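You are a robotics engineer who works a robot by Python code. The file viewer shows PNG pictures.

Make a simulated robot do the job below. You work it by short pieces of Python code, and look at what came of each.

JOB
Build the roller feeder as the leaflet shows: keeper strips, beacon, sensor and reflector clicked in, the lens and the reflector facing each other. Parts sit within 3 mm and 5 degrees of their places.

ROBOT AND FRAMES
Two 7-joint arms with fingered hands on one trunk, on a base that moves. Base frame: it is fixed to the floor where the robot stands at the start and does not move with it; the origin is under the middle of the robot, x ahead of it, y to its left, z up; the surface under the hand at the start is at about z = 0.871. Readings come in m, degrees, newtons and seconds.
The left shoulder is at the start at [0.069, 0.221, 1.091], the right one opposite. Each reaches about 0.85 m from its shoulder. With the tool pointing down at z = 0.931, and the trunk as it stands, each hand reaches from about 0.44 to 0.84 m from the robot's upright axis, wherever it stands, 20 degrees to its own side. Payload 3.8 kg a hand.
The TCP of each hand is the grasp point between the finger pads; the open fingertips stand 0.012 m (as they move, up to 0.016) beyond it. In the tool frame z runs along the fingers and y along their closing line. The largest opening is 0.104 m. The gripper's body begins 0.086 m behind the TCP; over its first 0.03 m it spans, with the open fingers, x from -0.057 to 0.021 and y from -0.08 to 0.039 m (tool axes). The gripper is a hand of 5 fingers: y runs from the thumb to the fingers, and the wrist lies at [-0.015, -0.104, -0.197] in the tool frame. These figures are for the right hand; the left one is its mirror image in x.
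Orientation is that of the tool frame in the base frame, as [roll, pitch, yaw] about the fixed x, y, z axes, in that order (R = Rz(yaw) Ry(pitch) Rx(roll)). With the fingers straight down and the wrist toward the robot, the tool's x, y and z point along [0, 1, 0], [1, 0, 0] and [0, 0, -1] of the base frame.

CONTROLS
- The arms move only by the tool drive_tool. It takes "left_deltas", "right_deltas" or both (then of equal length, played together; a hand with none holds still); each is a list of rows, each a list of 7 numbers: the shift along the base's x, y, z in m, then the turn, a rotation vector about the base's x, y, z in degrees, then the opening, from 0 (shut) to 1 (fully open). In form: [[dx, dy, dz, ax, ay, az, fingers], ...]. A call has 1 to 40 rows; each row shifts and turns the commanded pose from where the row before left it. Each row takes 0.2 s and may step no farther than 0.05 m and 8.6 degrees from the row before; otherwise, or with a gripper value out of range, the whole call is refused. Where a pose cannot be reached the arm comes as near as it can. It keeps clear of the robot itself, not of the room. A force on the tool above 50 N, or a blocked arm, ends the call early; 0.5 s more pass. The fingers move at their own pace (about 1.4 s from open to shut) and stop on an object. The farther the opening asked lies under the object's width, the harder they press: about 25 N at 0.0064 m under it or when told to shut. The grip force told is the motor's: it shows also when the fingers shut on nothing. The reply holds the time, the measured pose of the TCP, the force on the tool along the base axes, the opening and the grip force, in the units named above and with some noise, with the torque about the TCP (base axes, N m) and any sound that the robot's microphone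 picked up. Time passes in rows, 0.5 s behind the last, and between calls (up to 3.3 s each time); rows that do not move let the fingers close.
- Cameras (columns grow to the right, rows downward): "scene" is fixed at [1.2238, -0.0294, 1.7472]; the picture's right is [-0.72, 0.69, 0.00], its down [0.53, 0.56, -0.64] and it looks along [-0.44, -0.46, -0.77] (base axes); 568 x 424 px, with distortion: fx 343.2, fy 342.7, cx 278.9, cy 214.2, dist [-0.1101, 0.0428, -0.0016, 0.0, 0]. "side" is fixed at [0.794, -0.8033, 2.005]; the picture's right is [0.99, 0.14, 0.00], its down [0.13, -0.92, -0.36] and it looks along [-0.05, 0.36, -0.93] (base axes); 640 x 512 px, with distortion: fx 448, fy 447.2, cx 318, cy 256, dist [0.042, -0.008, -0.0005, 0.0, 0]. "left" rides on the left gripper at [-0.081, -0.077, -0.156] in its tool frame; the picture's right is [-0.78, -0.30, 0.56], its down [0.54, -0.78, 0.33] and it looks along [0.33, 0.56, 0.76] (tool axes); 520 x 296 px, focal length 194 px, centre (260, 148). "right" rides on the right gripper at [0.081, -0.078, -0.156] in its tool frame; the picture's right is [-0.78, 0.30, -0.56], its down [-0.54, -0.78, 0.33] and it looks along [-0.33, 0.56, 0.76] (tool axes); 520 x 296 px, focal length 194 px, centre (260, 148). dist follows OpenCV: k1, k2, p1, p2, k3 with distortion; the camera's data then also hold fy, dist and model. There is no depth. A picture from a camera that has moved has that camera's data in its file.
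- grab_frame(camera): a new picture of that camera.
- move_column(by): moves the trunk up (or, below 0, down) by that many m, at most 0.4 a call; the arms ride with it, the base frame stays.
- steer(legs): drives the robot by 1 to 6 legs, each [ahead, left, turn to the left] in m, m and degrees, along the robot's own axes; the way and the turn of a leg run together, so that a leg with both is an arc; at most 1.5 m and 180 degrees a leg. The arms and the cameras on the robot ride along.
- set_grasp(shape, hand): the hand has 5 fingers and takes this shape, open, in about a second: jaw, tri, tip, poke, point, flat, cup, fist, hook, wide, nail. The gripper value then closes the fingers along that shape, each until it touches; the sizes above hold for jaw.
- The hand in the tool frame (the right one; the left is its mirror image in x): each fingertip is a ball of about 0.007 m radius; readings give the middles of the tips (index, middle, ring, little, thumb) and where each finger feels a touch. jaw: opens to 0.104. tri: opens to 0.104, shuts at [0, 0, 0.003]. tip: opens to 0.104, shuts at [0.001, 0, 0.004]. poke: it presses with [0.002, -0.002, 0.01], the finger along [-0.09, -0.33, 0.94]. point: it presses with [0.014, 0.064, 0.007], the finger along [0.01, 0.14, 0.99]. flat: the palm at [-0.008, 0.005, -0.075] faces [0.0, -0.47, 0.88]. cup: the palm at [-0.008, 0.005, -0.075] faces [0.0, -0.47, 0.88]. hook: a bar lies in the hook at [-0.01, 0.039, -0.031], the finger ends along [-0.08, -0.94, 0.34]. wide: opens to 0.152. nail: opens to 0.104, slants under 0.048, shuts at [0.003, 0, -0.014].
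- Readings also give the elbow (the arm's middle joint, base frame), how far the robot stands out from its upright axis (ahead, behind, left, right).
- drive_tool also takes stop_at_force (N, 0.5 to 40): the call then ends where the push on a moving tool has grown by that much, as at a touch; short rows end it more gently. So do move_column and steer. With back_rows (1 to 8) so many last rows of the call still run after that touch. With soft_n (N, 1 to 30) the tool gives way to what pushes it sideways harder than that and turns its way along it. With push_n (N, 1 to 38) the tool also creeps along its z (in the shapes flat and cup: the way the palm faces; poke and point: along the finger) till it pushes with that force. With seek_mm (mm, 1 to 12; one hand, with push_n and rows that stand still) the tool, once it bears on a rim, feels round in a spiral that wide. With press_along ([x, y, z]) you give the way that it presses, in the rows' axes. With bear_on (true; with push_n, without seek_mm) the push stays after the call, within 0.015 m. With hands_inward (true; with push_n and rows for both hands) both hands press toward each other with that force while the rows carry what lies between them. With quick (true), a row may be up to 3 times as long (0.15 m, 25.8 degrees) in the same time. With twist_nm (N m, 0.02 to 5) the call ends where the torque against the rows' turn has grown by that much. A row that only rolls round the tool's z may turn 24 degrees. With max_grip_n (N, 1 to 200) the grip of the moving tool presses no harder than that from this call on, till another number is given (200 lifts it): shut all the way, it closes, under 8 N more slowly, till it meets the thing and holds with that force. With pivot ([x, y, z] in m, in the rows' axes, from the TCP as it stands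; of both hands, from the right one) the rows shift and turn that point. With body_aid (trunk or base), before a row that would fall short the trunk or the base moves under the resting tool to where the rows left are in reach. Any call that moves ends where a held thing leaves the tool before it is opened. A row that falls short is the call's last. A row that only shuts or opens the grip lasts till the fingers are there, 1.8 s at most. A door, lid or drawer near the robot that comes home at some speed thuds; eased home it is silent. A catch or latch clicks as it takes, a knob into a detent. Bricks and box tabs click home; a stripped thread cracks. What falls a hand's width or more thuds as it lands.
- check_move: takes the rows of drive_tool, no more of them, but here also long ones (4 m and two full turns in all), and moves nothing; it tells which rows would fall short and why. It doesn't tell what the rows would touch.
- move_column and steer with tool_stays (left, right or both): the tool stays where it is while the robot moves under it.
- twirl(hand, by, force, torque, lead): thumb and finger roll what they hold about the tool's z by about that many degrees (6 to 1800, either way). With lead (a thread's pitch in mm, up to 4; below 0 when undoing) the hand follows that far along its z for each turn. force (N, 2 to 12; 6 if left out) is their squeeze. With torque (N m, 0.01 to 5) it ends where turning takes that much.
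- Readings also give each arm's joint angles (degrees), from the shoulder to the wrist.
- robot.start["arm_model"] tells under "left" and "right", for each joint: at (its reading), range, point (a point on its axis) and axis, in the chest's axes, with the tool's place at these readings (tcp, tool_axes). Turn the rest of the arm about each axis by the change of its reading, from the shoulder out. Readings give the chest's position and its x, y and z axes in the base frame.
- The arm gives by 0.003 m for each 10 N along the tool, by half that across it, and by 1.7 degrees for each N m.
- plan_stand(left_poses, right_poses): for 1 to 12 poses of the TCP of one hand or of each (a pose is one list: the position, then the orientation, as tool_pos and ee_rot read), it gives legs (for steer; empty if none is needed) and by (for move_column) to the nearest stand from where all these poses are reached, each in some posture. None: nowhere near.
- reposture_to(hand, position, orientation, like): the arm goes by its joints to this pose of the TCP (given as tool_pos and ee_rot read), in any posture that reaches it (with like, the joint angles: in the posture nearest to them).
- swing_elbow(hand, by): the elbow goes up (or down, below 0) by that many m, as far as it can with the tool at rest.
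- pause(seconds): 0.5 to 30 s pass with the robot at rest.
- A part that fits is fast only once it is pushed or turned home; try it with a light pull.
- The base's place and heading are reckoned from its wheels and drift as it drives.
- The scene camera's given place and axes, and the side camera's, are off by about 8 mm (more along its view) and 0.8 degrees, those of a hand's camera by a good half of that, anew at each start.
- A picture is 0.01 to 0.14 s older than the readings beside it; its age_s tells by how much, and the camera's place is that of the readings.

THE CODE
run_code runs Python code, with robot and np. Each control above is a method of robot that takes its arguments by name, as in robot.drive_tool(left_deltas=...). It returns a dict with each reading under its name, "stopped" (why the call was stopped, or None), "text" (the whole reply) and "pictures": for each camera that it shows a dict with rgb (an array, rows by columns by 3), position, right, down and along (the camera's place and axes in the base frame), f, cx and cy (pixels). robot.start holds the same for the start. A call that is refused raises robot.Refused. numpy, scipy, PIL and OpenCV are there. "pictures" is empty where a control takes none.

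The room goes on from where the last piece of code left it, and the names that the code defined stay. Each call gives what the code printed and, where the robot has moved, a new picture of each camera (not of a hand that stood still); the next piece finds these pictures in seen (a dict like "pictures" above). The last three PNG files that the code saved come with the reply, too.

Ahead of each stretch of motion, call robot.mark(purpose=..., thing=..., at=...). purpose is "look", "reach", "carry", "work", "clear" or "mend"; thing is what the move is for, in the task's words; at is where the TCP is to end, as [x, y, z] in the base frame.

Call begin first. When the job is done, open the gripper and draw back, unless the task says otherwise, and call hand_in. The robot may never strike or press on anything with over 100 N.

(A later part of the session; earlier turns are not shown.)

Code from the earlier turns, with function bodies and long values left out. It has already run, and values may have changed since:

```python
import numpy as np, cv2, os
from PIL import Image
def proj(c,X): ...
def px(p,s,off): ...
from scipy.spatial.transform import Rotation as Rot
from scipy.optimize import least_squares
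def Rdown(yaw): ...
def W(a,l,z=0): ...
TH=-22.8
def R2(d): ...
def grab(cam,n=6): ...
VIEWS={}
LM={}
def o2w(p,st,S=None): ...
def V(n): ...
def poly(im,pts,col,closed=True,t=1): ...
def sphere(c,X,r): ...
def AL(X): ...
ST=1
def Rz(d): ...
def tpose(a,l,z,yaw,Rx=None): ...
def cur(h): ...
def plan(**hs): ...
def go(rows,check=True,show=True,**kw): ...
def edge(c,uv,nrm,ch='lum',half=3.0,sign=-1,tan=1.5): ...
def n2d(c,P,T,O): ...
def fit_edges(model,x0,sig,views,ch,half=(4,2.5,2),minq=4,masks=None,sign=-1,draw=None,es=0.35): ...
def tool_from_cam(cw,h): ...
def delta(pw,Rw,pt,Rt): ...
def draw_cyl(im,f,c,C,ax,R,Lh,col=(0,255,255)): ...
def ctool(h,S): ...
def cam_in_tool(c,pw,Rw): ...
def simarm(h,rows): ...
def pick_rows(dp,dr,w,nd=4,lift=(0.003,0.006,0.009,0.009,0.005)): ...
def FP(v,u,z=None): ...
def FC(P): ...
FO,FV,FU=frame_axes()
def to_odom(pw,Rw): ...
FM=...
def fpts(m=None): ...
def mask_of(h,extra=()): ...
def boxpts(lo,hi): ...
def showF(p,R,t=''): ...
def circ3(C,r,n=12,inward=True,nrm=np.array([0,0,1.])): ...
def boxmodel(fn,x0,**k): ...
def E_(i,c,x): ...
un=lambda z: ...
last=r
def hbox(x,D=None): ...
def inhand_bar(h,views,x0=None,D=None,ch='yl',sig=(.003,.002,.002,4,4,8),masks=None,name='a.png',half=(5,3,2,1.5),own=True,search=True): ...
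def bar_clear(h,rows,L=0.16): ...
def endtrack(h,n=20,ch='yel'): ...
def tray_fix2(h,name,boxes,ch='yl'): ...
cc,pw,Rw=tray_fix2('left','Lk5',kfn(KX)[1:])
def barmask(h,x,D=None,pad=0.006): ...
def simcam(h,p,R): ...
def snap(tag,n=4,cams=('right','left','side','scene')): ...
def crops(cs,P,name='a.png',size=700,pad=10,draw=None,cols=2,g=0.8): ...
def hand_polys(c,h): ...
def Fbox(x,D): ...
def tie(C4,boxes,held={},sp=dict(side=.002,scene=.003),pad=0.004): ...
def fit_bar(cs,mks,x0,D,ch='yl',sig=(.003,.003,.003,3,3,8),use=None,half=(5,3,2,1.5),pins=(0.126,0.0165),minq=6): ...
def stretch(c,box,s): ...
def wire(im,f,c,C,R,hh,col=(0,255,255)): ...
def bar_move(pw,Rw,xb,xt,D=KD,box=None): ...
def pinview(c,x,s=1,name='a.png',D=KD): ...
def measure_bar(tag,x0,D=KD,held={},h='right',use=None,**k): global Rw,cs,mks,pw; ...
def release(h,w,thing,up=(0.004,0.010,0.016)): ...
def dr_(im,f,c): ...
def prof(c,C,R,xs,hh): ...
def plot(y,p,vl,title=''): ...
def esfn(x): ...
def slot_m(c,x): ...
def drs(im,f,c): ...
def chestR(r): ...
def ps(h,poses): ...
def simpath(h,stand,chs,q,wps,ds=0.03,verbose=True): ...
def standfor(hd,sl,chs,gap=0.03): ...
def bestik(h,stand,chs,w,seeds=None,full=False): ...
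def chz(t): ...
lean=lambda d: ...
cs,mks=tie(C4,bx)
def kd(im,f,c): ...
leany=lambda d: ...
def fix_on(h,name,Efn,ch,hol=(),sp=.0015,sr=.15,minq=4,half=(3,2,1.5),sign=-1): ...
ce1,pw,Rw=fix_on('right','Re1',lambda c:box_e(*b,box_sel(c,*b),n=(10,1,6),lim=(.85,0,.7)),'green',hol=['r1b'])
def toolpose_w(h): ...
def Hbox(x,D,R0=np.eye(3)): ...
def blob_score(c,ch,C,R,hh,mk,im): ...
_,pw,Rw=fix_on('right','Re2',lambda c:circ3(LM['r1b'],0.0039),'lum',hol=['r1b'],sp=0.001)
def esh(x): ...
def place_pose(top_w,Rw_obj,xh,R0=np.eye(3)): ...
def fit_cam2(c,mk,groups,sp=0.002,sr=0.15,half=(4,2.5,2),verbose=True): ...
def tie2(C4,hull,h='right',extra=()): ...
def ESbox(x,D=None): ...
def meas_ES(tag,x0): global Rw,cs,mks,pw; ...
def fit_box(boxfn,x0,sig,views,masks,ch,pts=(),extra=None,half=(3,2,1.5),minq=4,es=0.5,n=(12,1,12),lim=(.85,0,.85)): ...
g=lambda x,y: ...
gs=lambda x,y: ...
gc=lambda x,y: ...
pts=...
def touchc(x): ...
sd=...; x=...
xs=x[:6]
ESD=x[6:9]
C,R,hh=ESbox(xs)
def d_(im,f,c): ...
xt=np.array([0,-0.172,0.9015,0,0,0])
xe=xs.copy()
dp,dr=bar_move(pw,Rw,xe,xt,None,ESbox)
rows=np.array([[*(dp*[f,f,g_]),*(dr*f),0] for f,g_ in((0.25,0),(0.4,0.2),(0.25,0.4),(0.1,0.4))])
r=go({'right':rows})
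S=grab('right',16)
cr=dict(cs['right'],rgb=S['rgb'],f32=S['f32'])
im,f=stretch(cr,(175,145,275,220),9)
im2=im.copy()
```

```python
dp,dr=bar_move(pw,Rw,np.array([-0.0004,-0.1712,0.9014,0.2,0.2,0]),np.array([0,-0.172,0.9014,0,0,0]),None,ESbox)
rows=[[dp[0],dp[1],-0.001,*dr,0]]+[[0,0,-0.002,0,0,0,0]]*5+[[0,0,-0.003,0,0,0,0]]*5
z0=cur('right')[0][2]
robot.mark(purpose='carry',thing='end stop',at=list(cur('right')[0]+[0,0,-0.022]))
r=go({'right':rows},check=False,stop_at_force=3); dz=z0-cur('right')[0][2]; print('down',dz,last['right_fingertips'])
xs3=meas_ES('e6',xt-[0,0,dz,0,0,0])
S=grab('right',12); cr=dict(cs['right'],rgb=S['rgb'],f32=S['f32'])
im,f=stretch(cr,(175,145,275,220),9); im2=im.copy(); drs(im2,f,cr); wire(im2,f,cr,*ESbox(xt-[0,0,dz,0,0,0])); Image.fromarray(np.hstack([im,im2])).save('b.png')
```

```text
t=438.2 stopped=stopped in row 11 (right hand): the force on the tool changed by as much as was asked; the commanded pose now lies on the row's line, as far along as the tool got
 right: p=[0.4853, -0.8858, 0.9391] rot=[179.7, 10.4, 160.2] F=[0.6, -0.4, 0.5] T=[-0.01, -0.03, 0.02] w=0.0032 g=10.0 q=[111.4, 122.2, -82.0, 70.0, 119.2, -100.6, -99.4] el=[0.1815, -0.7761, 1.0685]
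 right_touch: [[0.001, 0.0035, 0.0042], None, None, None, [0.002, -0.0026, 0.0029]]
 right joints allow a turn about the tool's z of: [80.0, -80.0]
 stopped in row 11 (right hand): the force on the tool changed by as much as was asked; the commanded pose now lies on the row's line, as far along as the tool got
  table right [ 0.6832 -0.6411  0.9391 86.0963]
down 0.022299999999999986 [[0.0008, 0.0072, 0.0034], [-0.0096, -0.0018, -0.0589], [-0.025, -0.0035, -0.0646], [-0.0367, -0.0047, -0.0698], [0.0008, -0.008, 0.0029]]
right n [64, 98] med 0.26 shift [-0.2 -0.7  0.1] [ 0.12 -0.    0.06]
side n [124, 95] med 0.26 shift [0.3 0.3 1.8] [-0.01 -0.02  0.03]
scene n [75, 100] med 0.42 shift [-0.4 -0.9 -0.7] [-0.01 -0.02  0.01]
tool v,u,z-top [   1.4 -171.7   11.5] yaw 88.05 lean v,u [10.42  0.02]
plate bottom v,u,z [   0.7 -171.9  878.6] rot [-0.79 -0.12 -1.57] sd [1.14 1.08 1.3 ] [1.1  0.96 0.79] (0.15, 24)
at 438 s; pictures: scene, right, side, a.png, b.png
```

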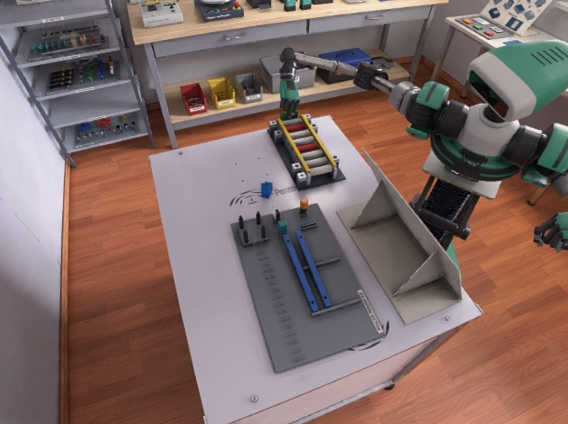

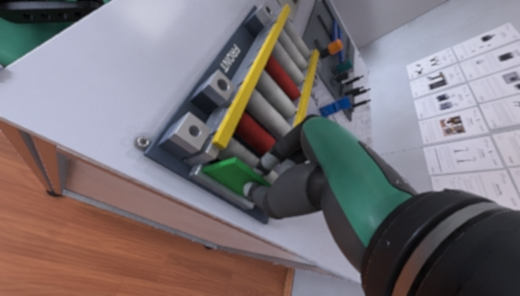

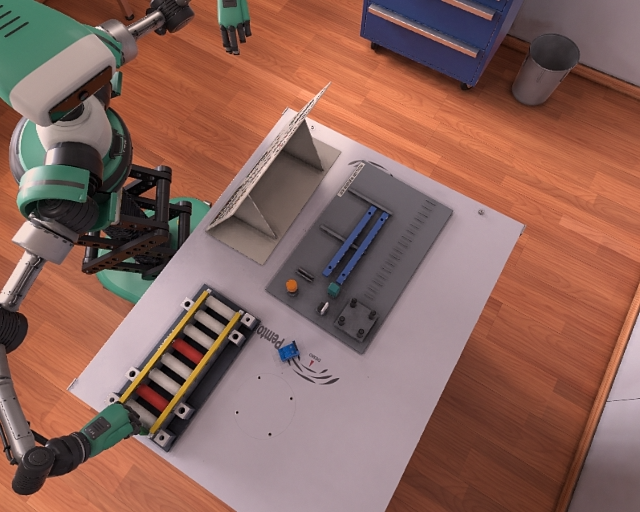

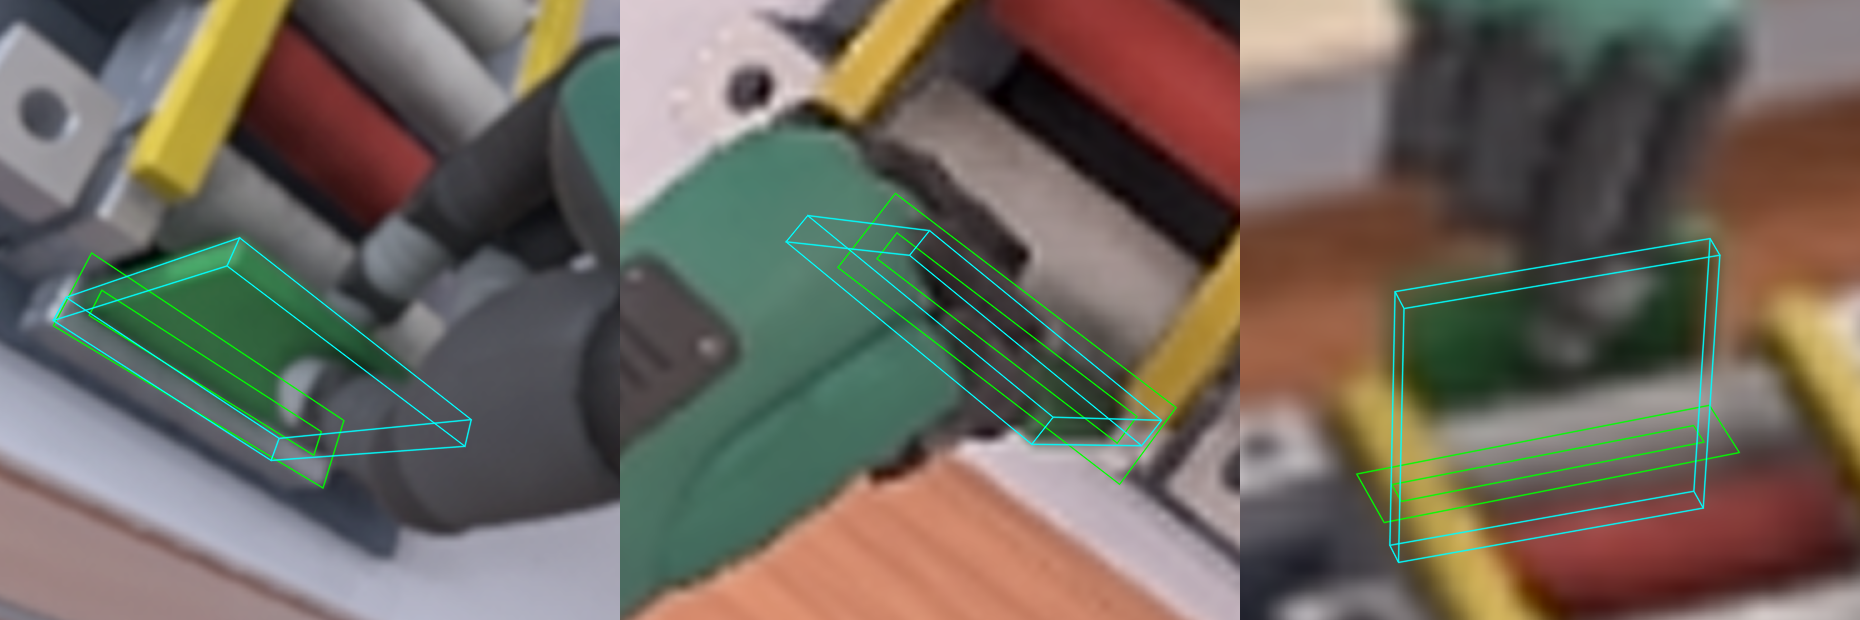

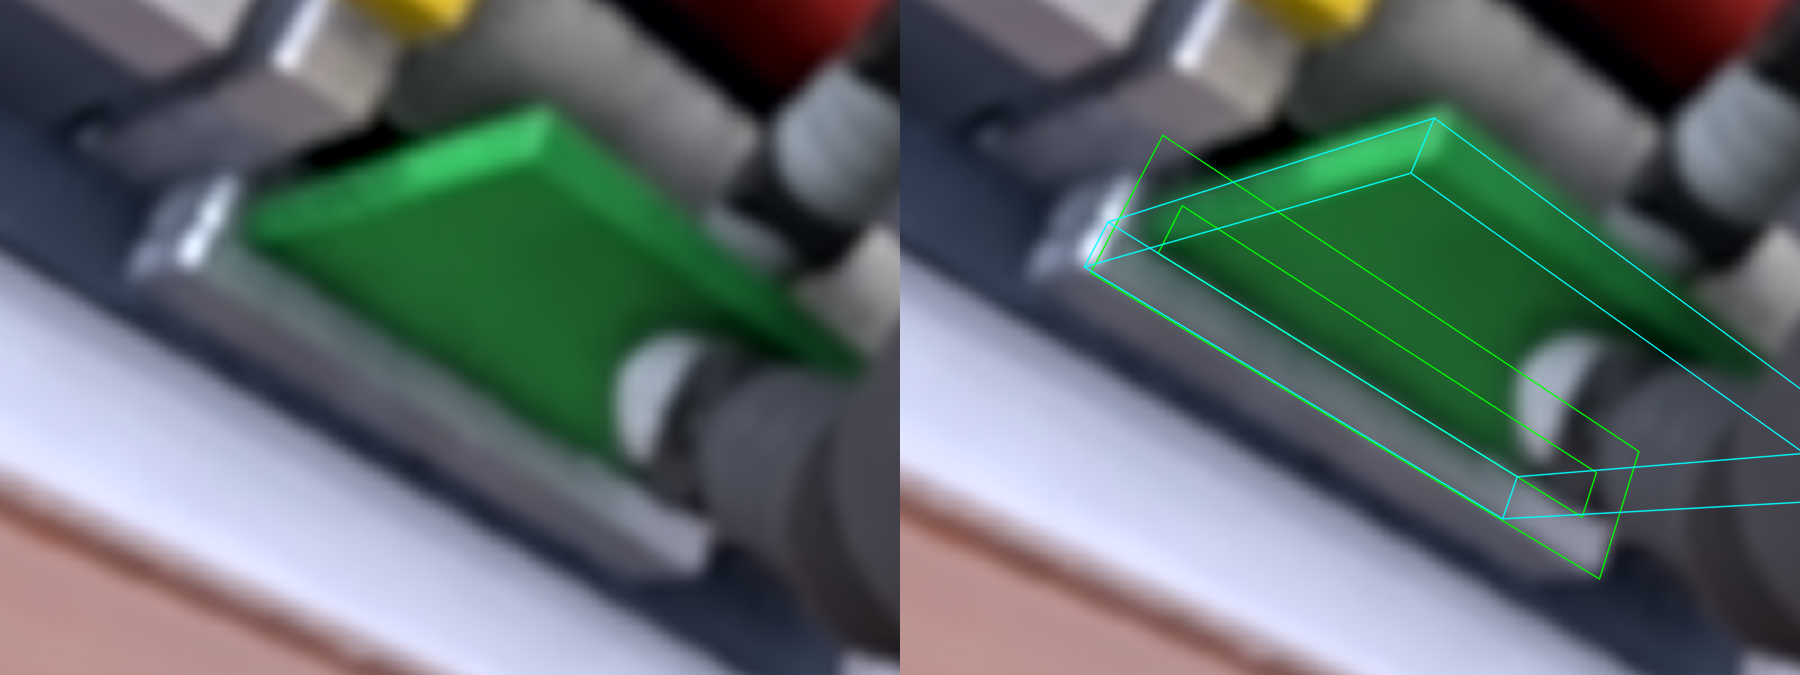

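```python
ce2=V('Re2')
Pp=np.array([W(a,l,z) for a in(0.945,1.035) for l in(-0.21,-0.125) for z in(0.88,0.95)])
vsP=[ce1,ce2,V('Lk7'),V('Rk4'),V('L3'),V('L2'),V('R26'),V('side'),V('scene'),V('R12')]
def dP(im,f,c):
    for k in('pA','pB','pC','pD'):
        poly(im,f(proj(c,[LM[k],LM[k]-[0,0,0.055]])),(0,255,0),False); u=f(proj(c,LM[k])[0]); cv2.putText(im,k,(int(u[0])+5,int(u[1])-5),0,0.5,(0,255,0),1)
crops(vsP,Pp,size=480,cols=4,pad=3,draw=dP,g=0.6)
```

```text
at 438 s; pictures: a.png
```

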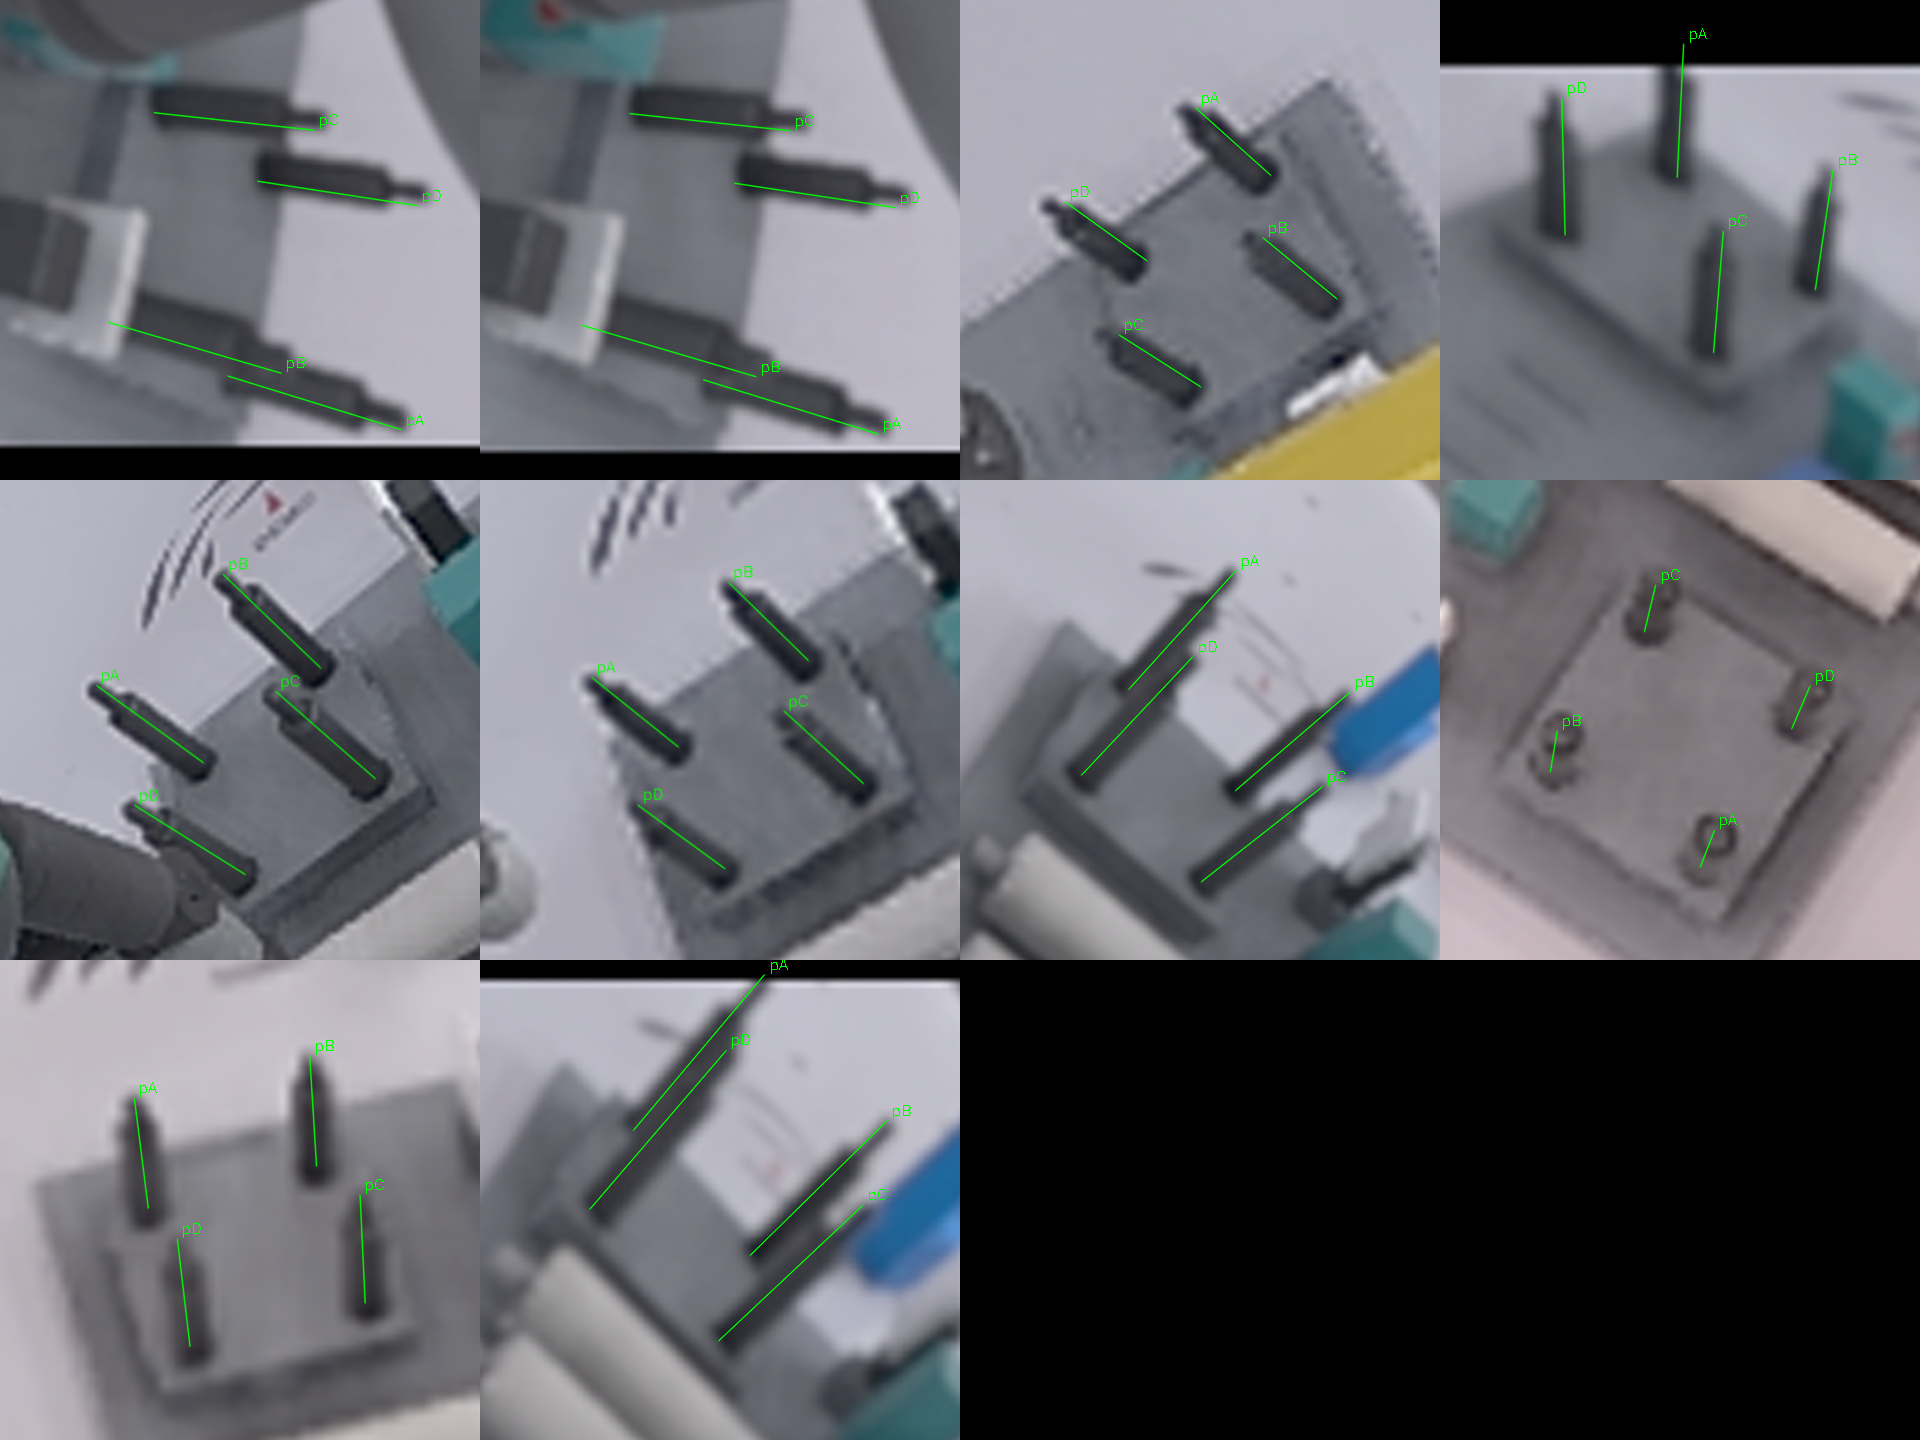

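```python
def cyl_sil(c,B,ax,r,t0,t1,n=6,caps=(),lim=0.85):
    "outline of a cylinder from B+t0*ax to B+t1*ax; caps: (t, side(+1 far rim/-1 near rim), outward sign, angles)"
    d=c['position']-B; d=d-(d@ax)*ax; D=np.linalg.norm(d); e1=d/D; e2=np.cross(ax,e1); ph=np.arccos(min(r/D,1)); P=[];T=[];O=[]
    for s in(1,-1):
        o=np.cos(ph)*e1+s*np.sin(ph)*e2
        for t in (t0+t1)/2+np.linspace(-lim,lim,n)*(t1-t0)/2: P.append(B+o*r+ax*t);T.append(ax);O.append(o)
    for t,side,angs in caps:
        for a in angs:
            o=-side*np.cos(a)*e1+np.sin(a)*e2; P.append(B+o*r+ax*t);T.append(np.cross(ax,o));O.append(o)
    return np.array(P),np.array(T),np.array(O)
def cat(L): return tuple(np.vstack([l[j] for l in L]) for j in range(3))
UP=np.array([0,0,1.])
def post_e(c,S,ax,r,rp,hp,hb,bottom=True,n=7):
    "S: centre of the shoulder; hp pin height; hb visible body length"
    return cat([cyl_sil(c,S,ax,r,-hb,0,n,caps=[(0,1,(-1.0,1.0))]+([(-hb,-1,(-.6,0,.6))] if bottom else [])),cyl_sil(c,S,ax,rp,0.55*hp,hp,2,caps=[(hp,1,(-.4,0,.4))],lim=.6)])
def pgrid(x): return {k:W(*(x[:2]+R2(x[2])@np.array(o)*x[3]/2),x[4]) for k,o in dict(pA=(1,-1),pB=(-1,-1),pC=(-1,1),pD=(1,1)).items()}
def pm_(c,x): return cat([post_e(c,S,UP,x[5],x[6],x[7],x[4]-x[8]) for S in pgrid(x).values()])
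x=np.array([0.9905,-0.164,-2.85,0.055,0.934,0.006,0.003,0.012,0.886]); vv=[vsP[i] for i in(0,1,2,3,4,5,6,8)]
for it in range(2): x,sd,q=fit_edges(pm_,x,[.002,.002,1,.001,.003,.001,.001,.003,.003],vv,'lum',half=(3,2,1.5),minq=3,sign=1)
print(x.round(4),sd.round(4),q); PX=x; PG=pgrid(x)
def draw_post(im,f,c,S,ax=UP,hb=None,col=(0,255,255)):
    hb=hb or PX[4]-PX[8]; draw_cyl(im,f,c,S-ax*hb/2,ax,PX[5],hb/2,col); draw_cyl(im,f,c,S+ax*PX[7]/2,ax,PX[6],PX[7]/2,col)
crops(vv,Pp,size=480,cols=4,pad=3,draw=lambda im,f,c:[draw_post(im,f,c,S) for S in PG.values()],g=0.6); print({k:AL(v).round(4) for k,v in PG.items()})
```

```text
[ 0.9902 -0.1651 -2.7124  0.0549  0.9325  0.0062  0.0029  0.0132  0.8917] [0.     0.     0.0627 0.0001 0.0002 0.     0.0001 0.0003 0.0002] (0.18, 777)
{'pA': array([ 1.0163, -0.1938,  0.9325]), 'pB': array([ 0.9615, -0.1912,  0.9325]), 'pC': array([ 0.9641, -0.1364,  0.9325]), 'pD': array([ 1.0189, -0.139 ,  0.9325])}
at 438 s; pictures: a.png
```

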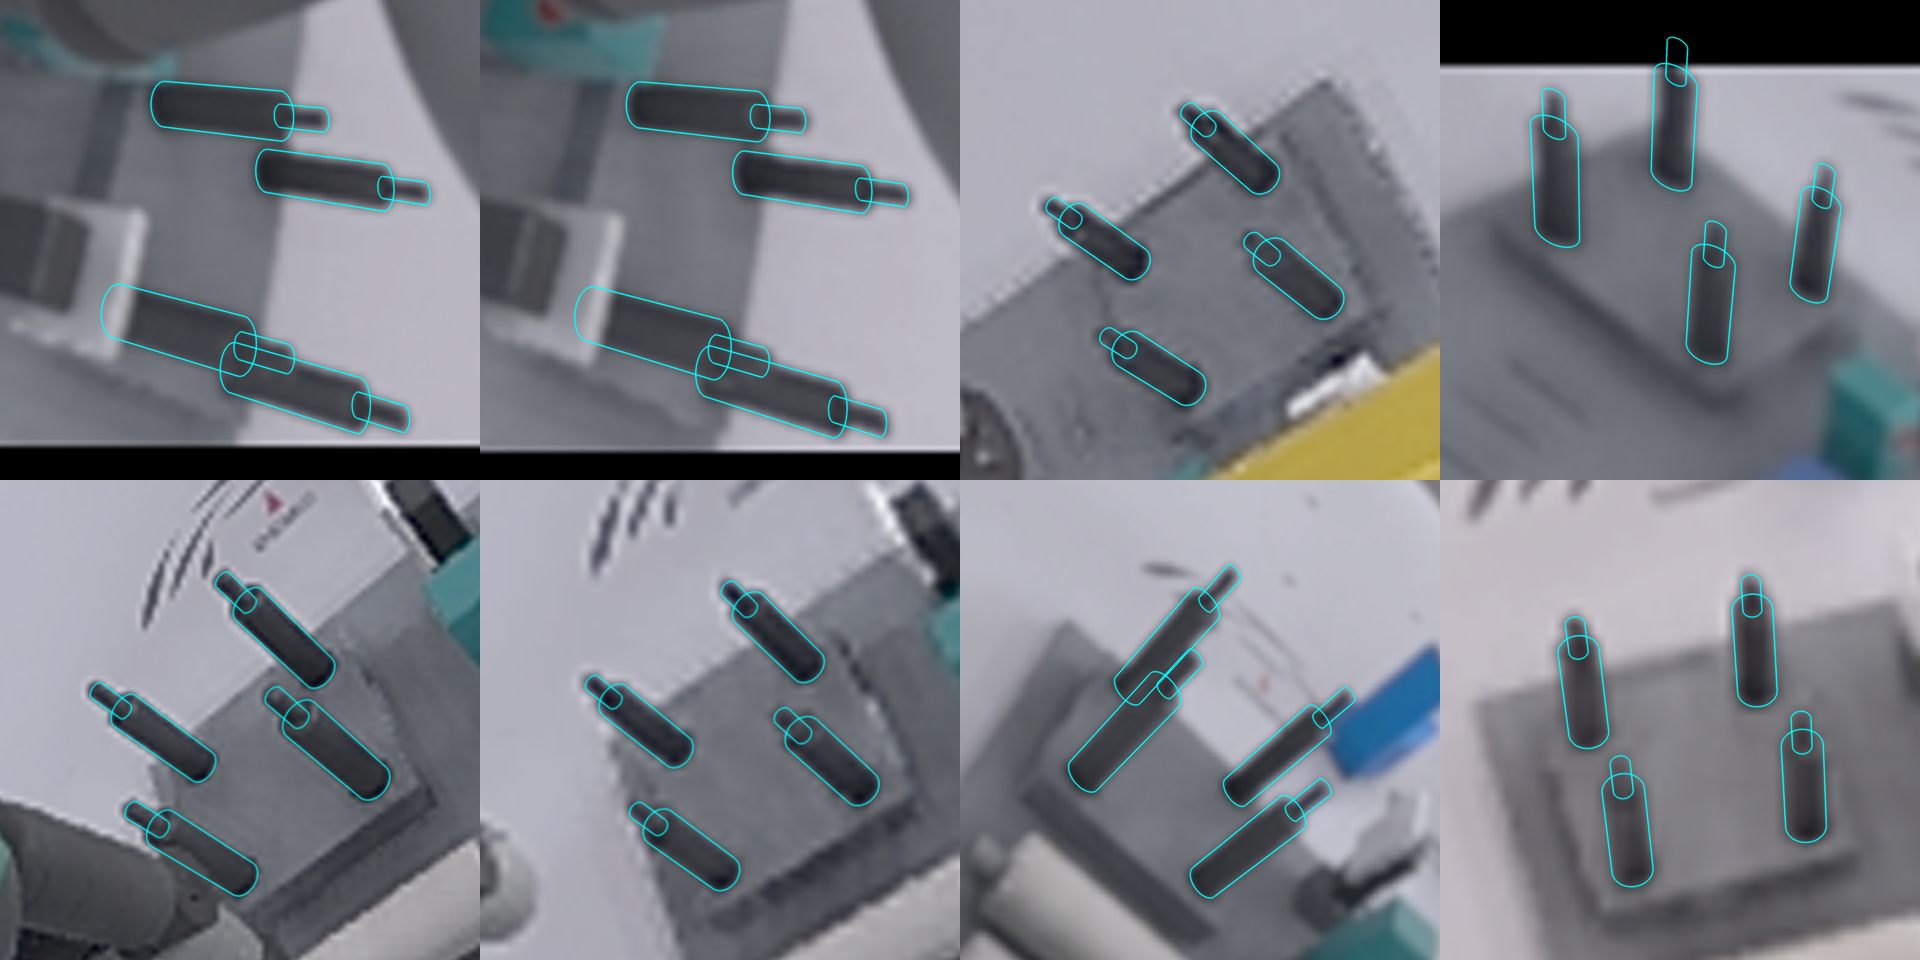

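```python
PRES_P=['pA','pB','pC','pD']
release('right',0.19,'end stop')
def to_post(k,yaw,ln=0,zc=1.03,run=True):
    a=AL(PG[k]); p,R=tpose(a[0],a[1],0.964,yaw,lean(ln)); p0,_=cur('right')
    kk=dict(pts=[p0*[1,1,0]+[0,0,max(zc,p0[2]+0.01)],p+[0,0,0.045],p],R1=R,w=0.24,rspan=(0.05,0.85),rad=0.05)
    rows=plan(right=kk); simarm('right',rows['right'])
    robot.mark(purpose='reach',thing='post',at=list(p))
    r=go(rows); print('elbow',AL(o2w(last['right_elbow'],ST)),last['right_fingertips'][0],last['right_fingertips'][4]); return r
def look_post(tag):
    global cc,pw,Rw
    VIEWS['R'+tag]=(grab('right',6),'right',ST)
    cc,pw,Rw=fix_on('right','R'+tag,lambda c:cat([post_e(c,PG[k],UP,PX[5],PX[6],PX[7],PX[4]-PX[8]) for k in PRES_P]),'lum',sign=1,minq=3,half=(5,3,2),sp=0.002)
    crops([cc],Pp,size=900,cols=1,pad=10,draw=lambda im,f,c:[draw_post(im,f,c,PG[k]) for k in PRES_P],g=0.6)
r=to_post('pB',30,zc=1.01); look_post('p1')
```

```text
t=440.2 stopped=None
 right joints allow a turn about the tool's z of: [260.0, -80.0]
 sim right elbow end [ 0.594 -0.407  1.09 ] min z 1.079 leaflet dist elbow 0.249 forearm 0.19 q [101.  57. -71.  56.  77. -67.   3.]
17 rows: every row is in reach
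t=444.1 stopped=None
 right: p=[0.8785, -0.5284, 0.9632] rot=[180.0, -0.1, 104.2] F=[0.1, -0.1, 0.4] T=[-0.01, 0.0, 0.04] w=0.0246 g=0.1 q=[96.9, 55.3, -64.4, 54.5, 73.5, -68.2, 2.2] el=[0.4668, -0.6281, 1.0789]
 right joints allow a turn about the tool's z of: [80.0, -30.0]
  table right [ 0.9639 -0.1899  0.9632 30.0422]
elbow [ 0.5951 -0.3982  1.0789] [0.0008, 0.0184, 0.0046] [0.0005, -0.0199, 0.0027]
n 83 med 0.29 shift [ 0.6  0.6 -0.9] [-0.01 -0.1  -0.02]
vis a,l,z [ 0.9627 -0.1896  0.9625] yaw 30.02 lean a,l [0.15 0.08]
   read [ 0.9639 -0.1899  0.9632 30.0422]
at 444 s; pictures: scene, right, side, a.png
```

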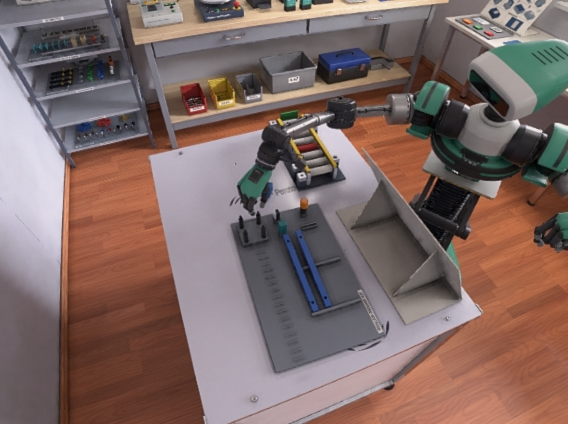

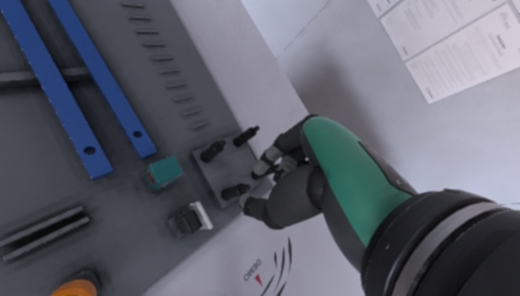

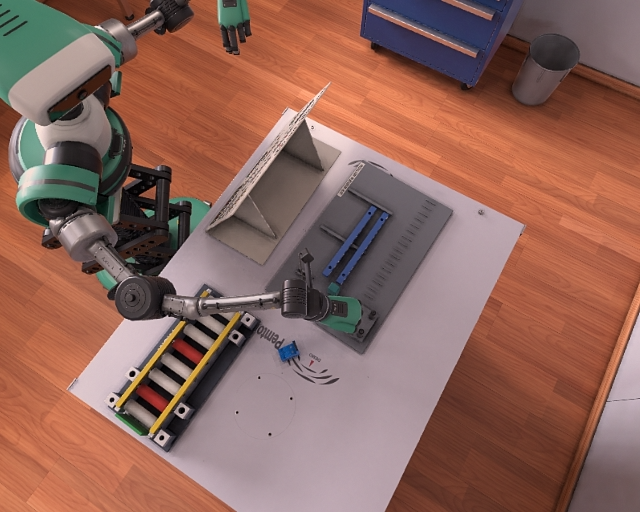

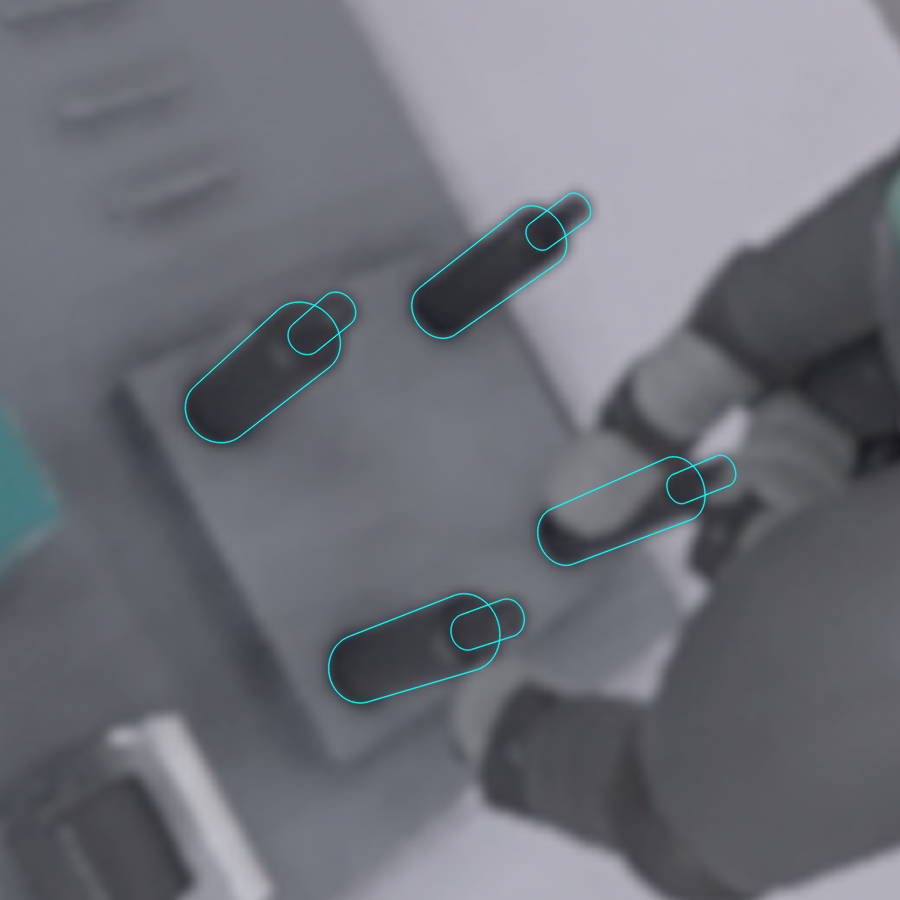

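```python
def pick_post(k,yaw,ln=0,below=0.009,off=(0.0008,-0.0006,0.0036)):
    Rt=Rz(TH)@Rdown(yaw)@lean(ln); pt=PG[k]-[0,0,below]-Rt@np.array(off)
    dp,dr=delta(pw,Rw,pt,Rt); print(dp,dr); assert np.abs(dp[:2]).max()<0.006
    rows=pick_rows(dp,dr,0.24,lift=(0.002,0.004,0.007,0.009,0.008,0.004))
    robot.mark(purpose='reach',thing='post',at=list(cur('right')[0]+dp))
    r=go({'right':rows},check=False,max_grip_n=10); print(last['right_fingertips'][0],last['right_fingertips'][4]); PRES_P.remove(k); return r
pick_post('pB',30)
C4=snap('p2',6,cams=('right','side','scene')); crops(C4.values(),PG['pB']+boxpts([-.03,-.03,-.03],[.03,.03,.06]),size=620,cols=3,pad=3,g=0.6)
```

```text
[-0.0008 -0.0018 -0.0354] [-0.0344  0.1642 -0.0187]
t=447.7 stopped=None
 right: p=[0.8766, -0.5301, 0.9618] rot=[179.9, -0.1, 104.2] F=[-0.2, 0.4, -0.3] T=[0.01, -0.02, 0.03] w=0.0111 g=10.0 q=[97.3, 56.1, -65.9, 55.2, 74.5, -67.6, 2.5] el=[0.4635, -0.6343, 1.085]
 right_touch: [[0.0008, 0.007, 0.0043], None, None, None, [0.0004, -0.0076, 0.0036]]
 right joints allow a turn about the tool's z of: [80.0, -30.0]
  table right [ 0.9626 -0.192   0.9618 30.042 ]
[0.0007, 0.0117, 0.0046] [0.0003, -0.0125, 0.004]
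at 448 s; pictures: scene, right, side, a.png
```

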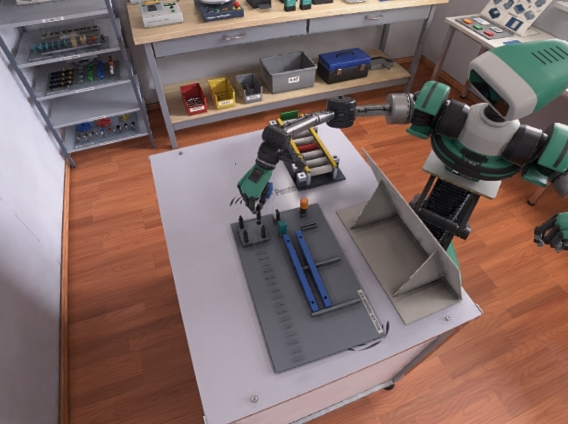

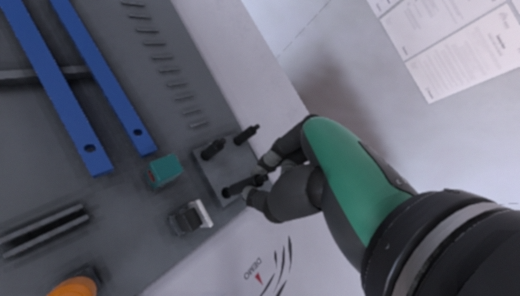

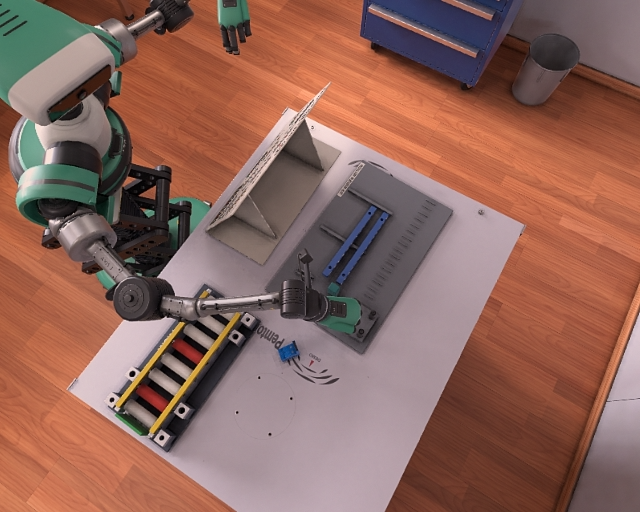

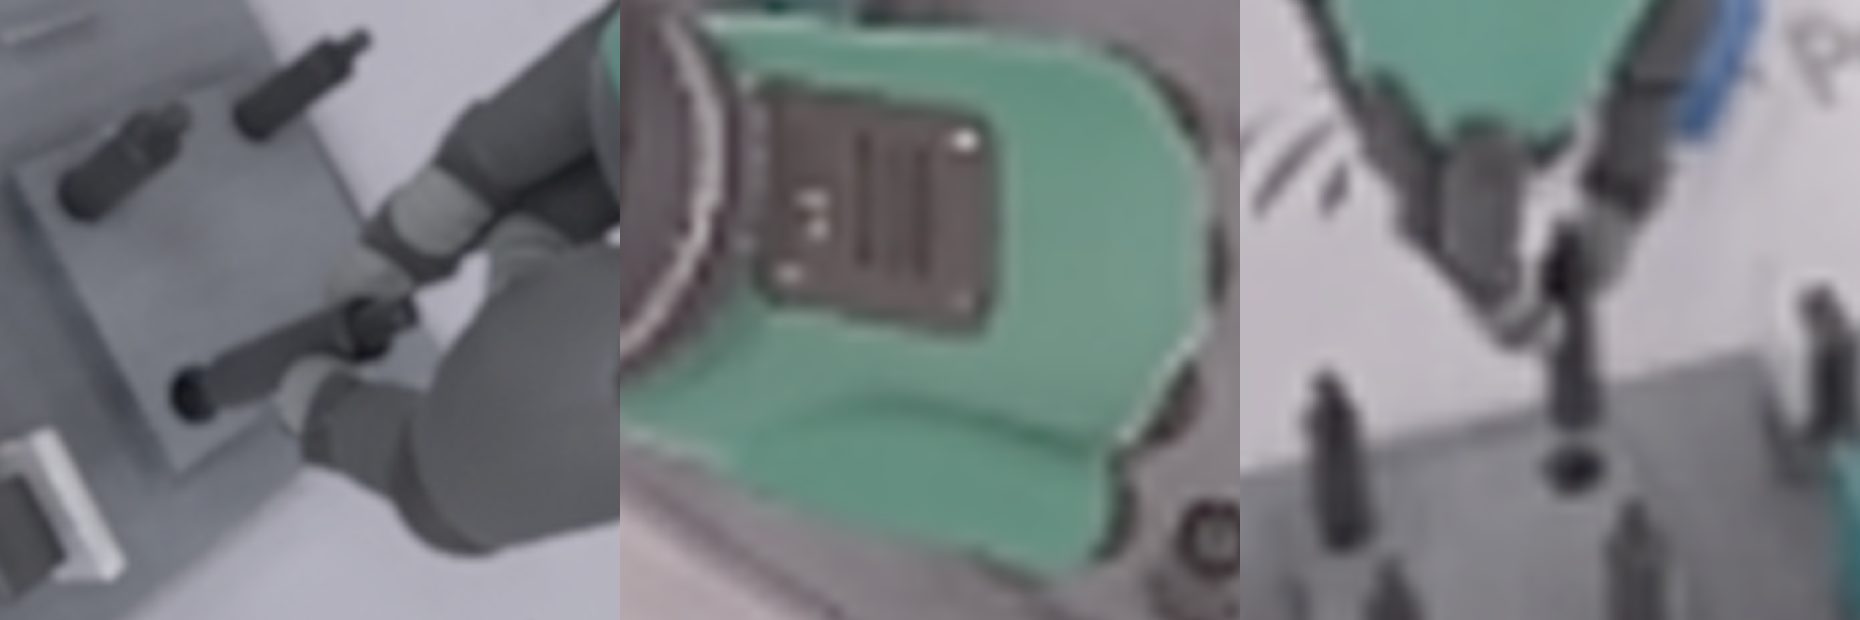

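```python
def pax(x): a=np.array([np.tan(np.radians(x[3])),np.tan(np.radians(x[4])),-1.]); return a/np.linalg.norm(a)   # up direction in tool axes
def postH(c,x):
    ax=pax(x); S=np.array(x[:3]); return cat([cyl_sil(c,S,ax,PX[5],-x[5],0,12,caps=[(-x[5],-1,(-.9,-.6,-.3,0,.3,.6,.9)),(0,1,(-1.2,1.2))],lim=.95),cyl_sil(c,S,ax,PX[6],0.5*PX[7],PX[7],2,caps=[(PX[7],1,(-.5,0,.5))],lim=.7)])
def tipmask(c,pw=np.zeros(3),Rw=np.eye(3),h='right',grow=0.0085):
    t=np.array(last[h+'_fingertips']); s=1 if h=='right' else -1; polys=[]
    for j,d in((0,[0,0.55,-0.83]),(4,[0,-0.45,-0.9])):
        polys.append(np.vstack([sphere(c,pw+Rw@(t[j]+np.array(d)*u),grow+0.12*u) for u in(0,0.03)]))
    m=np.zeros((512,640),np.uint8)
    for q in polys: cv2.fillConvexPoly(m,cv2.convexHull(np.clip(q,-2000,2000).astype(np.int32)),1)
    return lambda uv:m[np.clip(uv[:,1].astype(int),0,511),np.clip(uv[:,0].astype(int),0,639)]==0
look_post('p2')
cS=fit_cam2(C4['scene'],lambda uv:np.ones(len(uv),bool),[((lambda E:(E[0],E[1],-E[2]))(cat([post_e(C4['scene'],PG[k],UP,PX[5],PX[6],PX[7],PX[4]-PX[8]) for k in PRES_P])),'lum',3,0.5)],sr=0.05,half=(2,1.5))
vs=[ctool('right',VIEWS['Rp2'][0]),cam_in_tool(cS,pw,Rw)]
x=np.array([0.0006,-0.0004,-0.0054,0,0,0.055])
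for it in range(2): x,sd,q=fit_edges(postH,x,[.0007,.0005,.0015,3,3,.003],vs,'lum',half=(3,2,1.5),minq=2,sign=1,masks=[tipmask(c) for c in vs])
print((x[:3]*1e3).round(1),x[3:5].round(2),x[5].round(4),sd.round(4),q); xP=x
crops(vs,boxpts([-.012,-.012,-.02],[.012,.012,.055]),size=800,cols=2,pad=3,g=0.6,draw=lambda im,f,c:draw_post(im,f,c,xP[:3],pax(xP),xP[5]))
```

```text
n 54 med 0.27 shift [-0.5  1.9 -0.7] [-0.03 -0.04 -0.01]
vis a,l,z [ 0.9618 -0.1911  0.9617] yaw 29.96 lean a,l [0.17 0.05]
   read [ 0.9626 -0.192   0.9618 30.042 ]
n [78] med 0.18 shift [ 0.  -0.3  0.1] [-0.  0. -0.]
[ 1.4 -0.1 -6.2] [-0.48  1.12] 0.0501 [0.0003 0.0003 0.0006 0.455  0.429  0.0009] (0.11, 48)
at 448 s; pictures: a.png
```

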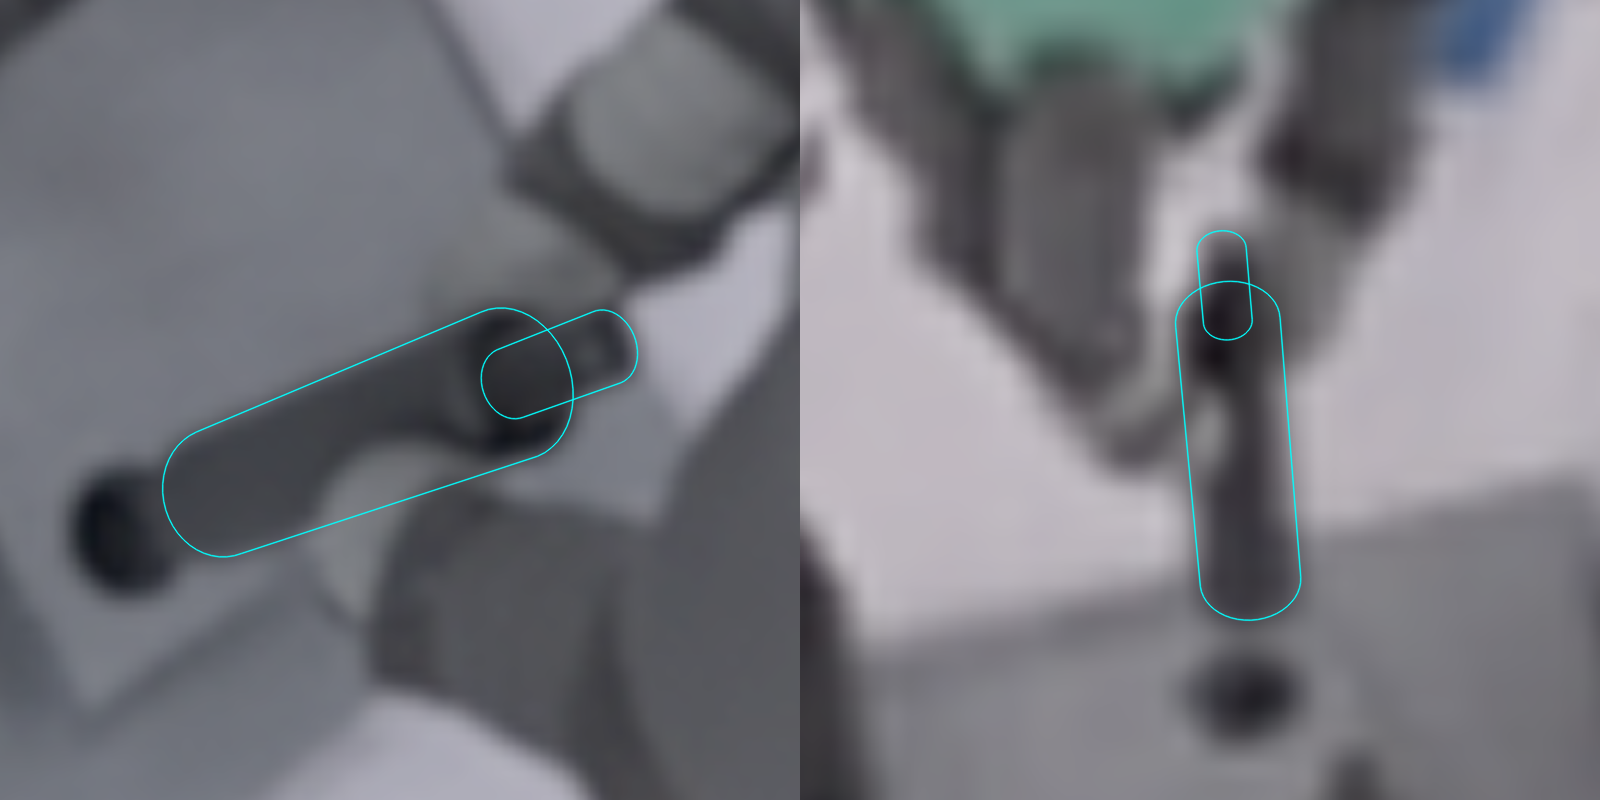

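```python
PL=0.0502
def post_pose(key,yaw,ln,x,gap):
    "tool pose that holds the post upright with its foot gap above the socket"
    Rt=Rz(TH)@Rdown(yaw)@lean(ln); u=Rt@pax(x); k=np.cross(u,UP); Rt=Rot.from_rotvec(k/np.linalg.norm(k)*np.arccos(min(u@UP,1))).as_matrix()@Rt
    return fpts()[key]+[0,0,gap+PL]-Rt@np.array(x[:3]),Rt
def carry_post(key,yaw,ln,x,zc=1.015,gap=0.008):
    p,R=to_odom(*post_pose(key,yaw,ln,x,gap)); p0,_=cur('right')
    rows=plan(right=dict(pts=[p0*[1,1,0]+[0,0,zc],p*[1,1,0]+[0,0,zc+0.005],p],R1=R,rspan=(0.05,0.85),rad=0.04)); simarm('right',rows['right'])
    robot.mark(purpose='carry',thing='post',at=list(p))
    r=go(rows); print('elbow',AL(o2w(last['right_elbow'],ST)),last['right_fingertips'][0],last['right_fingertips'][4]); return r
DONE=[]   # hulls of things already standing on the frame
C,R,hh=ESbox([0,-0.172,0.878,0,0,0]); DONE.append(C+boxpts(-hh-.001,hh+.001)@R.T)
def meas_post(tag,key,x0,use=('right','scene','side')):
    global cs,mks,pw,Rw
    C4=snap(tag,6,cams=('right','side','scene')); pw,Rw=toolpose_w('right'); S=pw+Rw@np.array(x0[:3])
    cs,mks=tie2(C4,[S+boxpts([-.007,-.007,-PL-.001],[.007,.007,.015])],extra=DONE)
    pw,Rw=tool_from_cam(cs['right'],'right'); showF(pw,Rw,'tool')
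    vs=[cam_in_tool(cs[k],pw,Rw) for k in use]; ms=[]
    for k,c in zip(use,vs):
        tm=tipmask(c); m0=mask_of(None,hand_polys(cs[k],'right')[1:]) if k!='right' else (lambda uv:np.ones(len(uv),bool)); ms.append(lambda uv,tm=tm,m0=m0:tm(uv)&m0(uv))
    x,sd,q=fit_edges(postH,np.r_[x0[:5],PL],[.0005,.0005,.0008,1.5,1.5,.0002],vs,'lum',half=(3,2,1.5),minq=3,sign=1,masks=ms)
    foot=pw+Rw@(x[:3]-pax(x)*PL); d=FC(foot)-FC(fpts()[key]); u=Rw@pax(x)
    print('in hand',(x[:3]*1e3).round(1),x[3:5].round(2),'sd',sd[3:5].round(2),q,'| foot-socket v,u,z mm',(d*1e3).round(1),'tilt v,u',np.degrees([u@FV,u@FU]).round(1))
    def d_(im,f,c):
        draw_post(im,f,c,pw+Rw@x[:3],u,PL); poly(im,f(proj(c,circ3(fpts()[key],FM['rp'],24)[0])),(0,255,0))
    crops(cs.values(),fpts()[key]+boxpts([-.015,-.015,0],[.015,.015,.07]),size=620,cols=3,pad=3,g=0.6,draw=d_); return x
carry_post('postBR',45,0,xP); xP2=meas_post('p3','postBR',xP)
```

```text
sim right elbow end [ 0.371 -0.615  1.101] min z 1.087 leaflet dist elbow 0.244 forearm 0.19 q [ 99. 119. -74.  83. 117. -75. -46.]
14 rows: every row is in reach
t=451.0 stopped=None
 right: p=[0.5788, -0.8301, 0.9766] rot=[179.1, 0.6, 119.1] F=[0.4, 0.3, -0.1] T=[-0.02, -0.01, 0.01] w=0.011 g=10.3 q=[101.0, 119.1, -75.0, 82.9, 115.4, -76.5, -45.7] el=[0.1927, -0.7735, 1.0931]
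 right_touch: [[0.0006, 0.0069, 0.0036], None, None, None, [0.0008, -0.0073, 0.0034]]
 right joints allow a turn about the tool's z of: [230.0, -50.0]
  table right [ 0.758  -0.5619  0.9766 44.9516]
elbow [ 0.3711 -0.6129  1.0931] [0.0007, 0.0117, 0.0046] [0.0003, -0.0125, 0.004]
right n [96, 110] med 0.28 shift [-0.5  0.8 -0.1] [0.01 0.   0.12]
side n [79, 86] med 0.35 shift [0.2 0.5 0.6] [ 0.01 -0.02  0.08]
scene n [47, 102] med 0.43 shift [-0.4 -0.6 -0.4] [ 0.01 -0.02  0.05]
tool v,u,z-top [ 73.9 -90.5  49. ] yaw 46.88 lean v,u [1.05 0.14]
in hand [-1.2  2.2 -0.9] [-3.64  4.33] sd [0.43 0.43] (0.26, 42) | foot-socket v,u,z mm [-1.8 -0.1  2. ] tilt v,u [4.6 0.5]
at 451 s; pictures: scene, right, side, a.png
```

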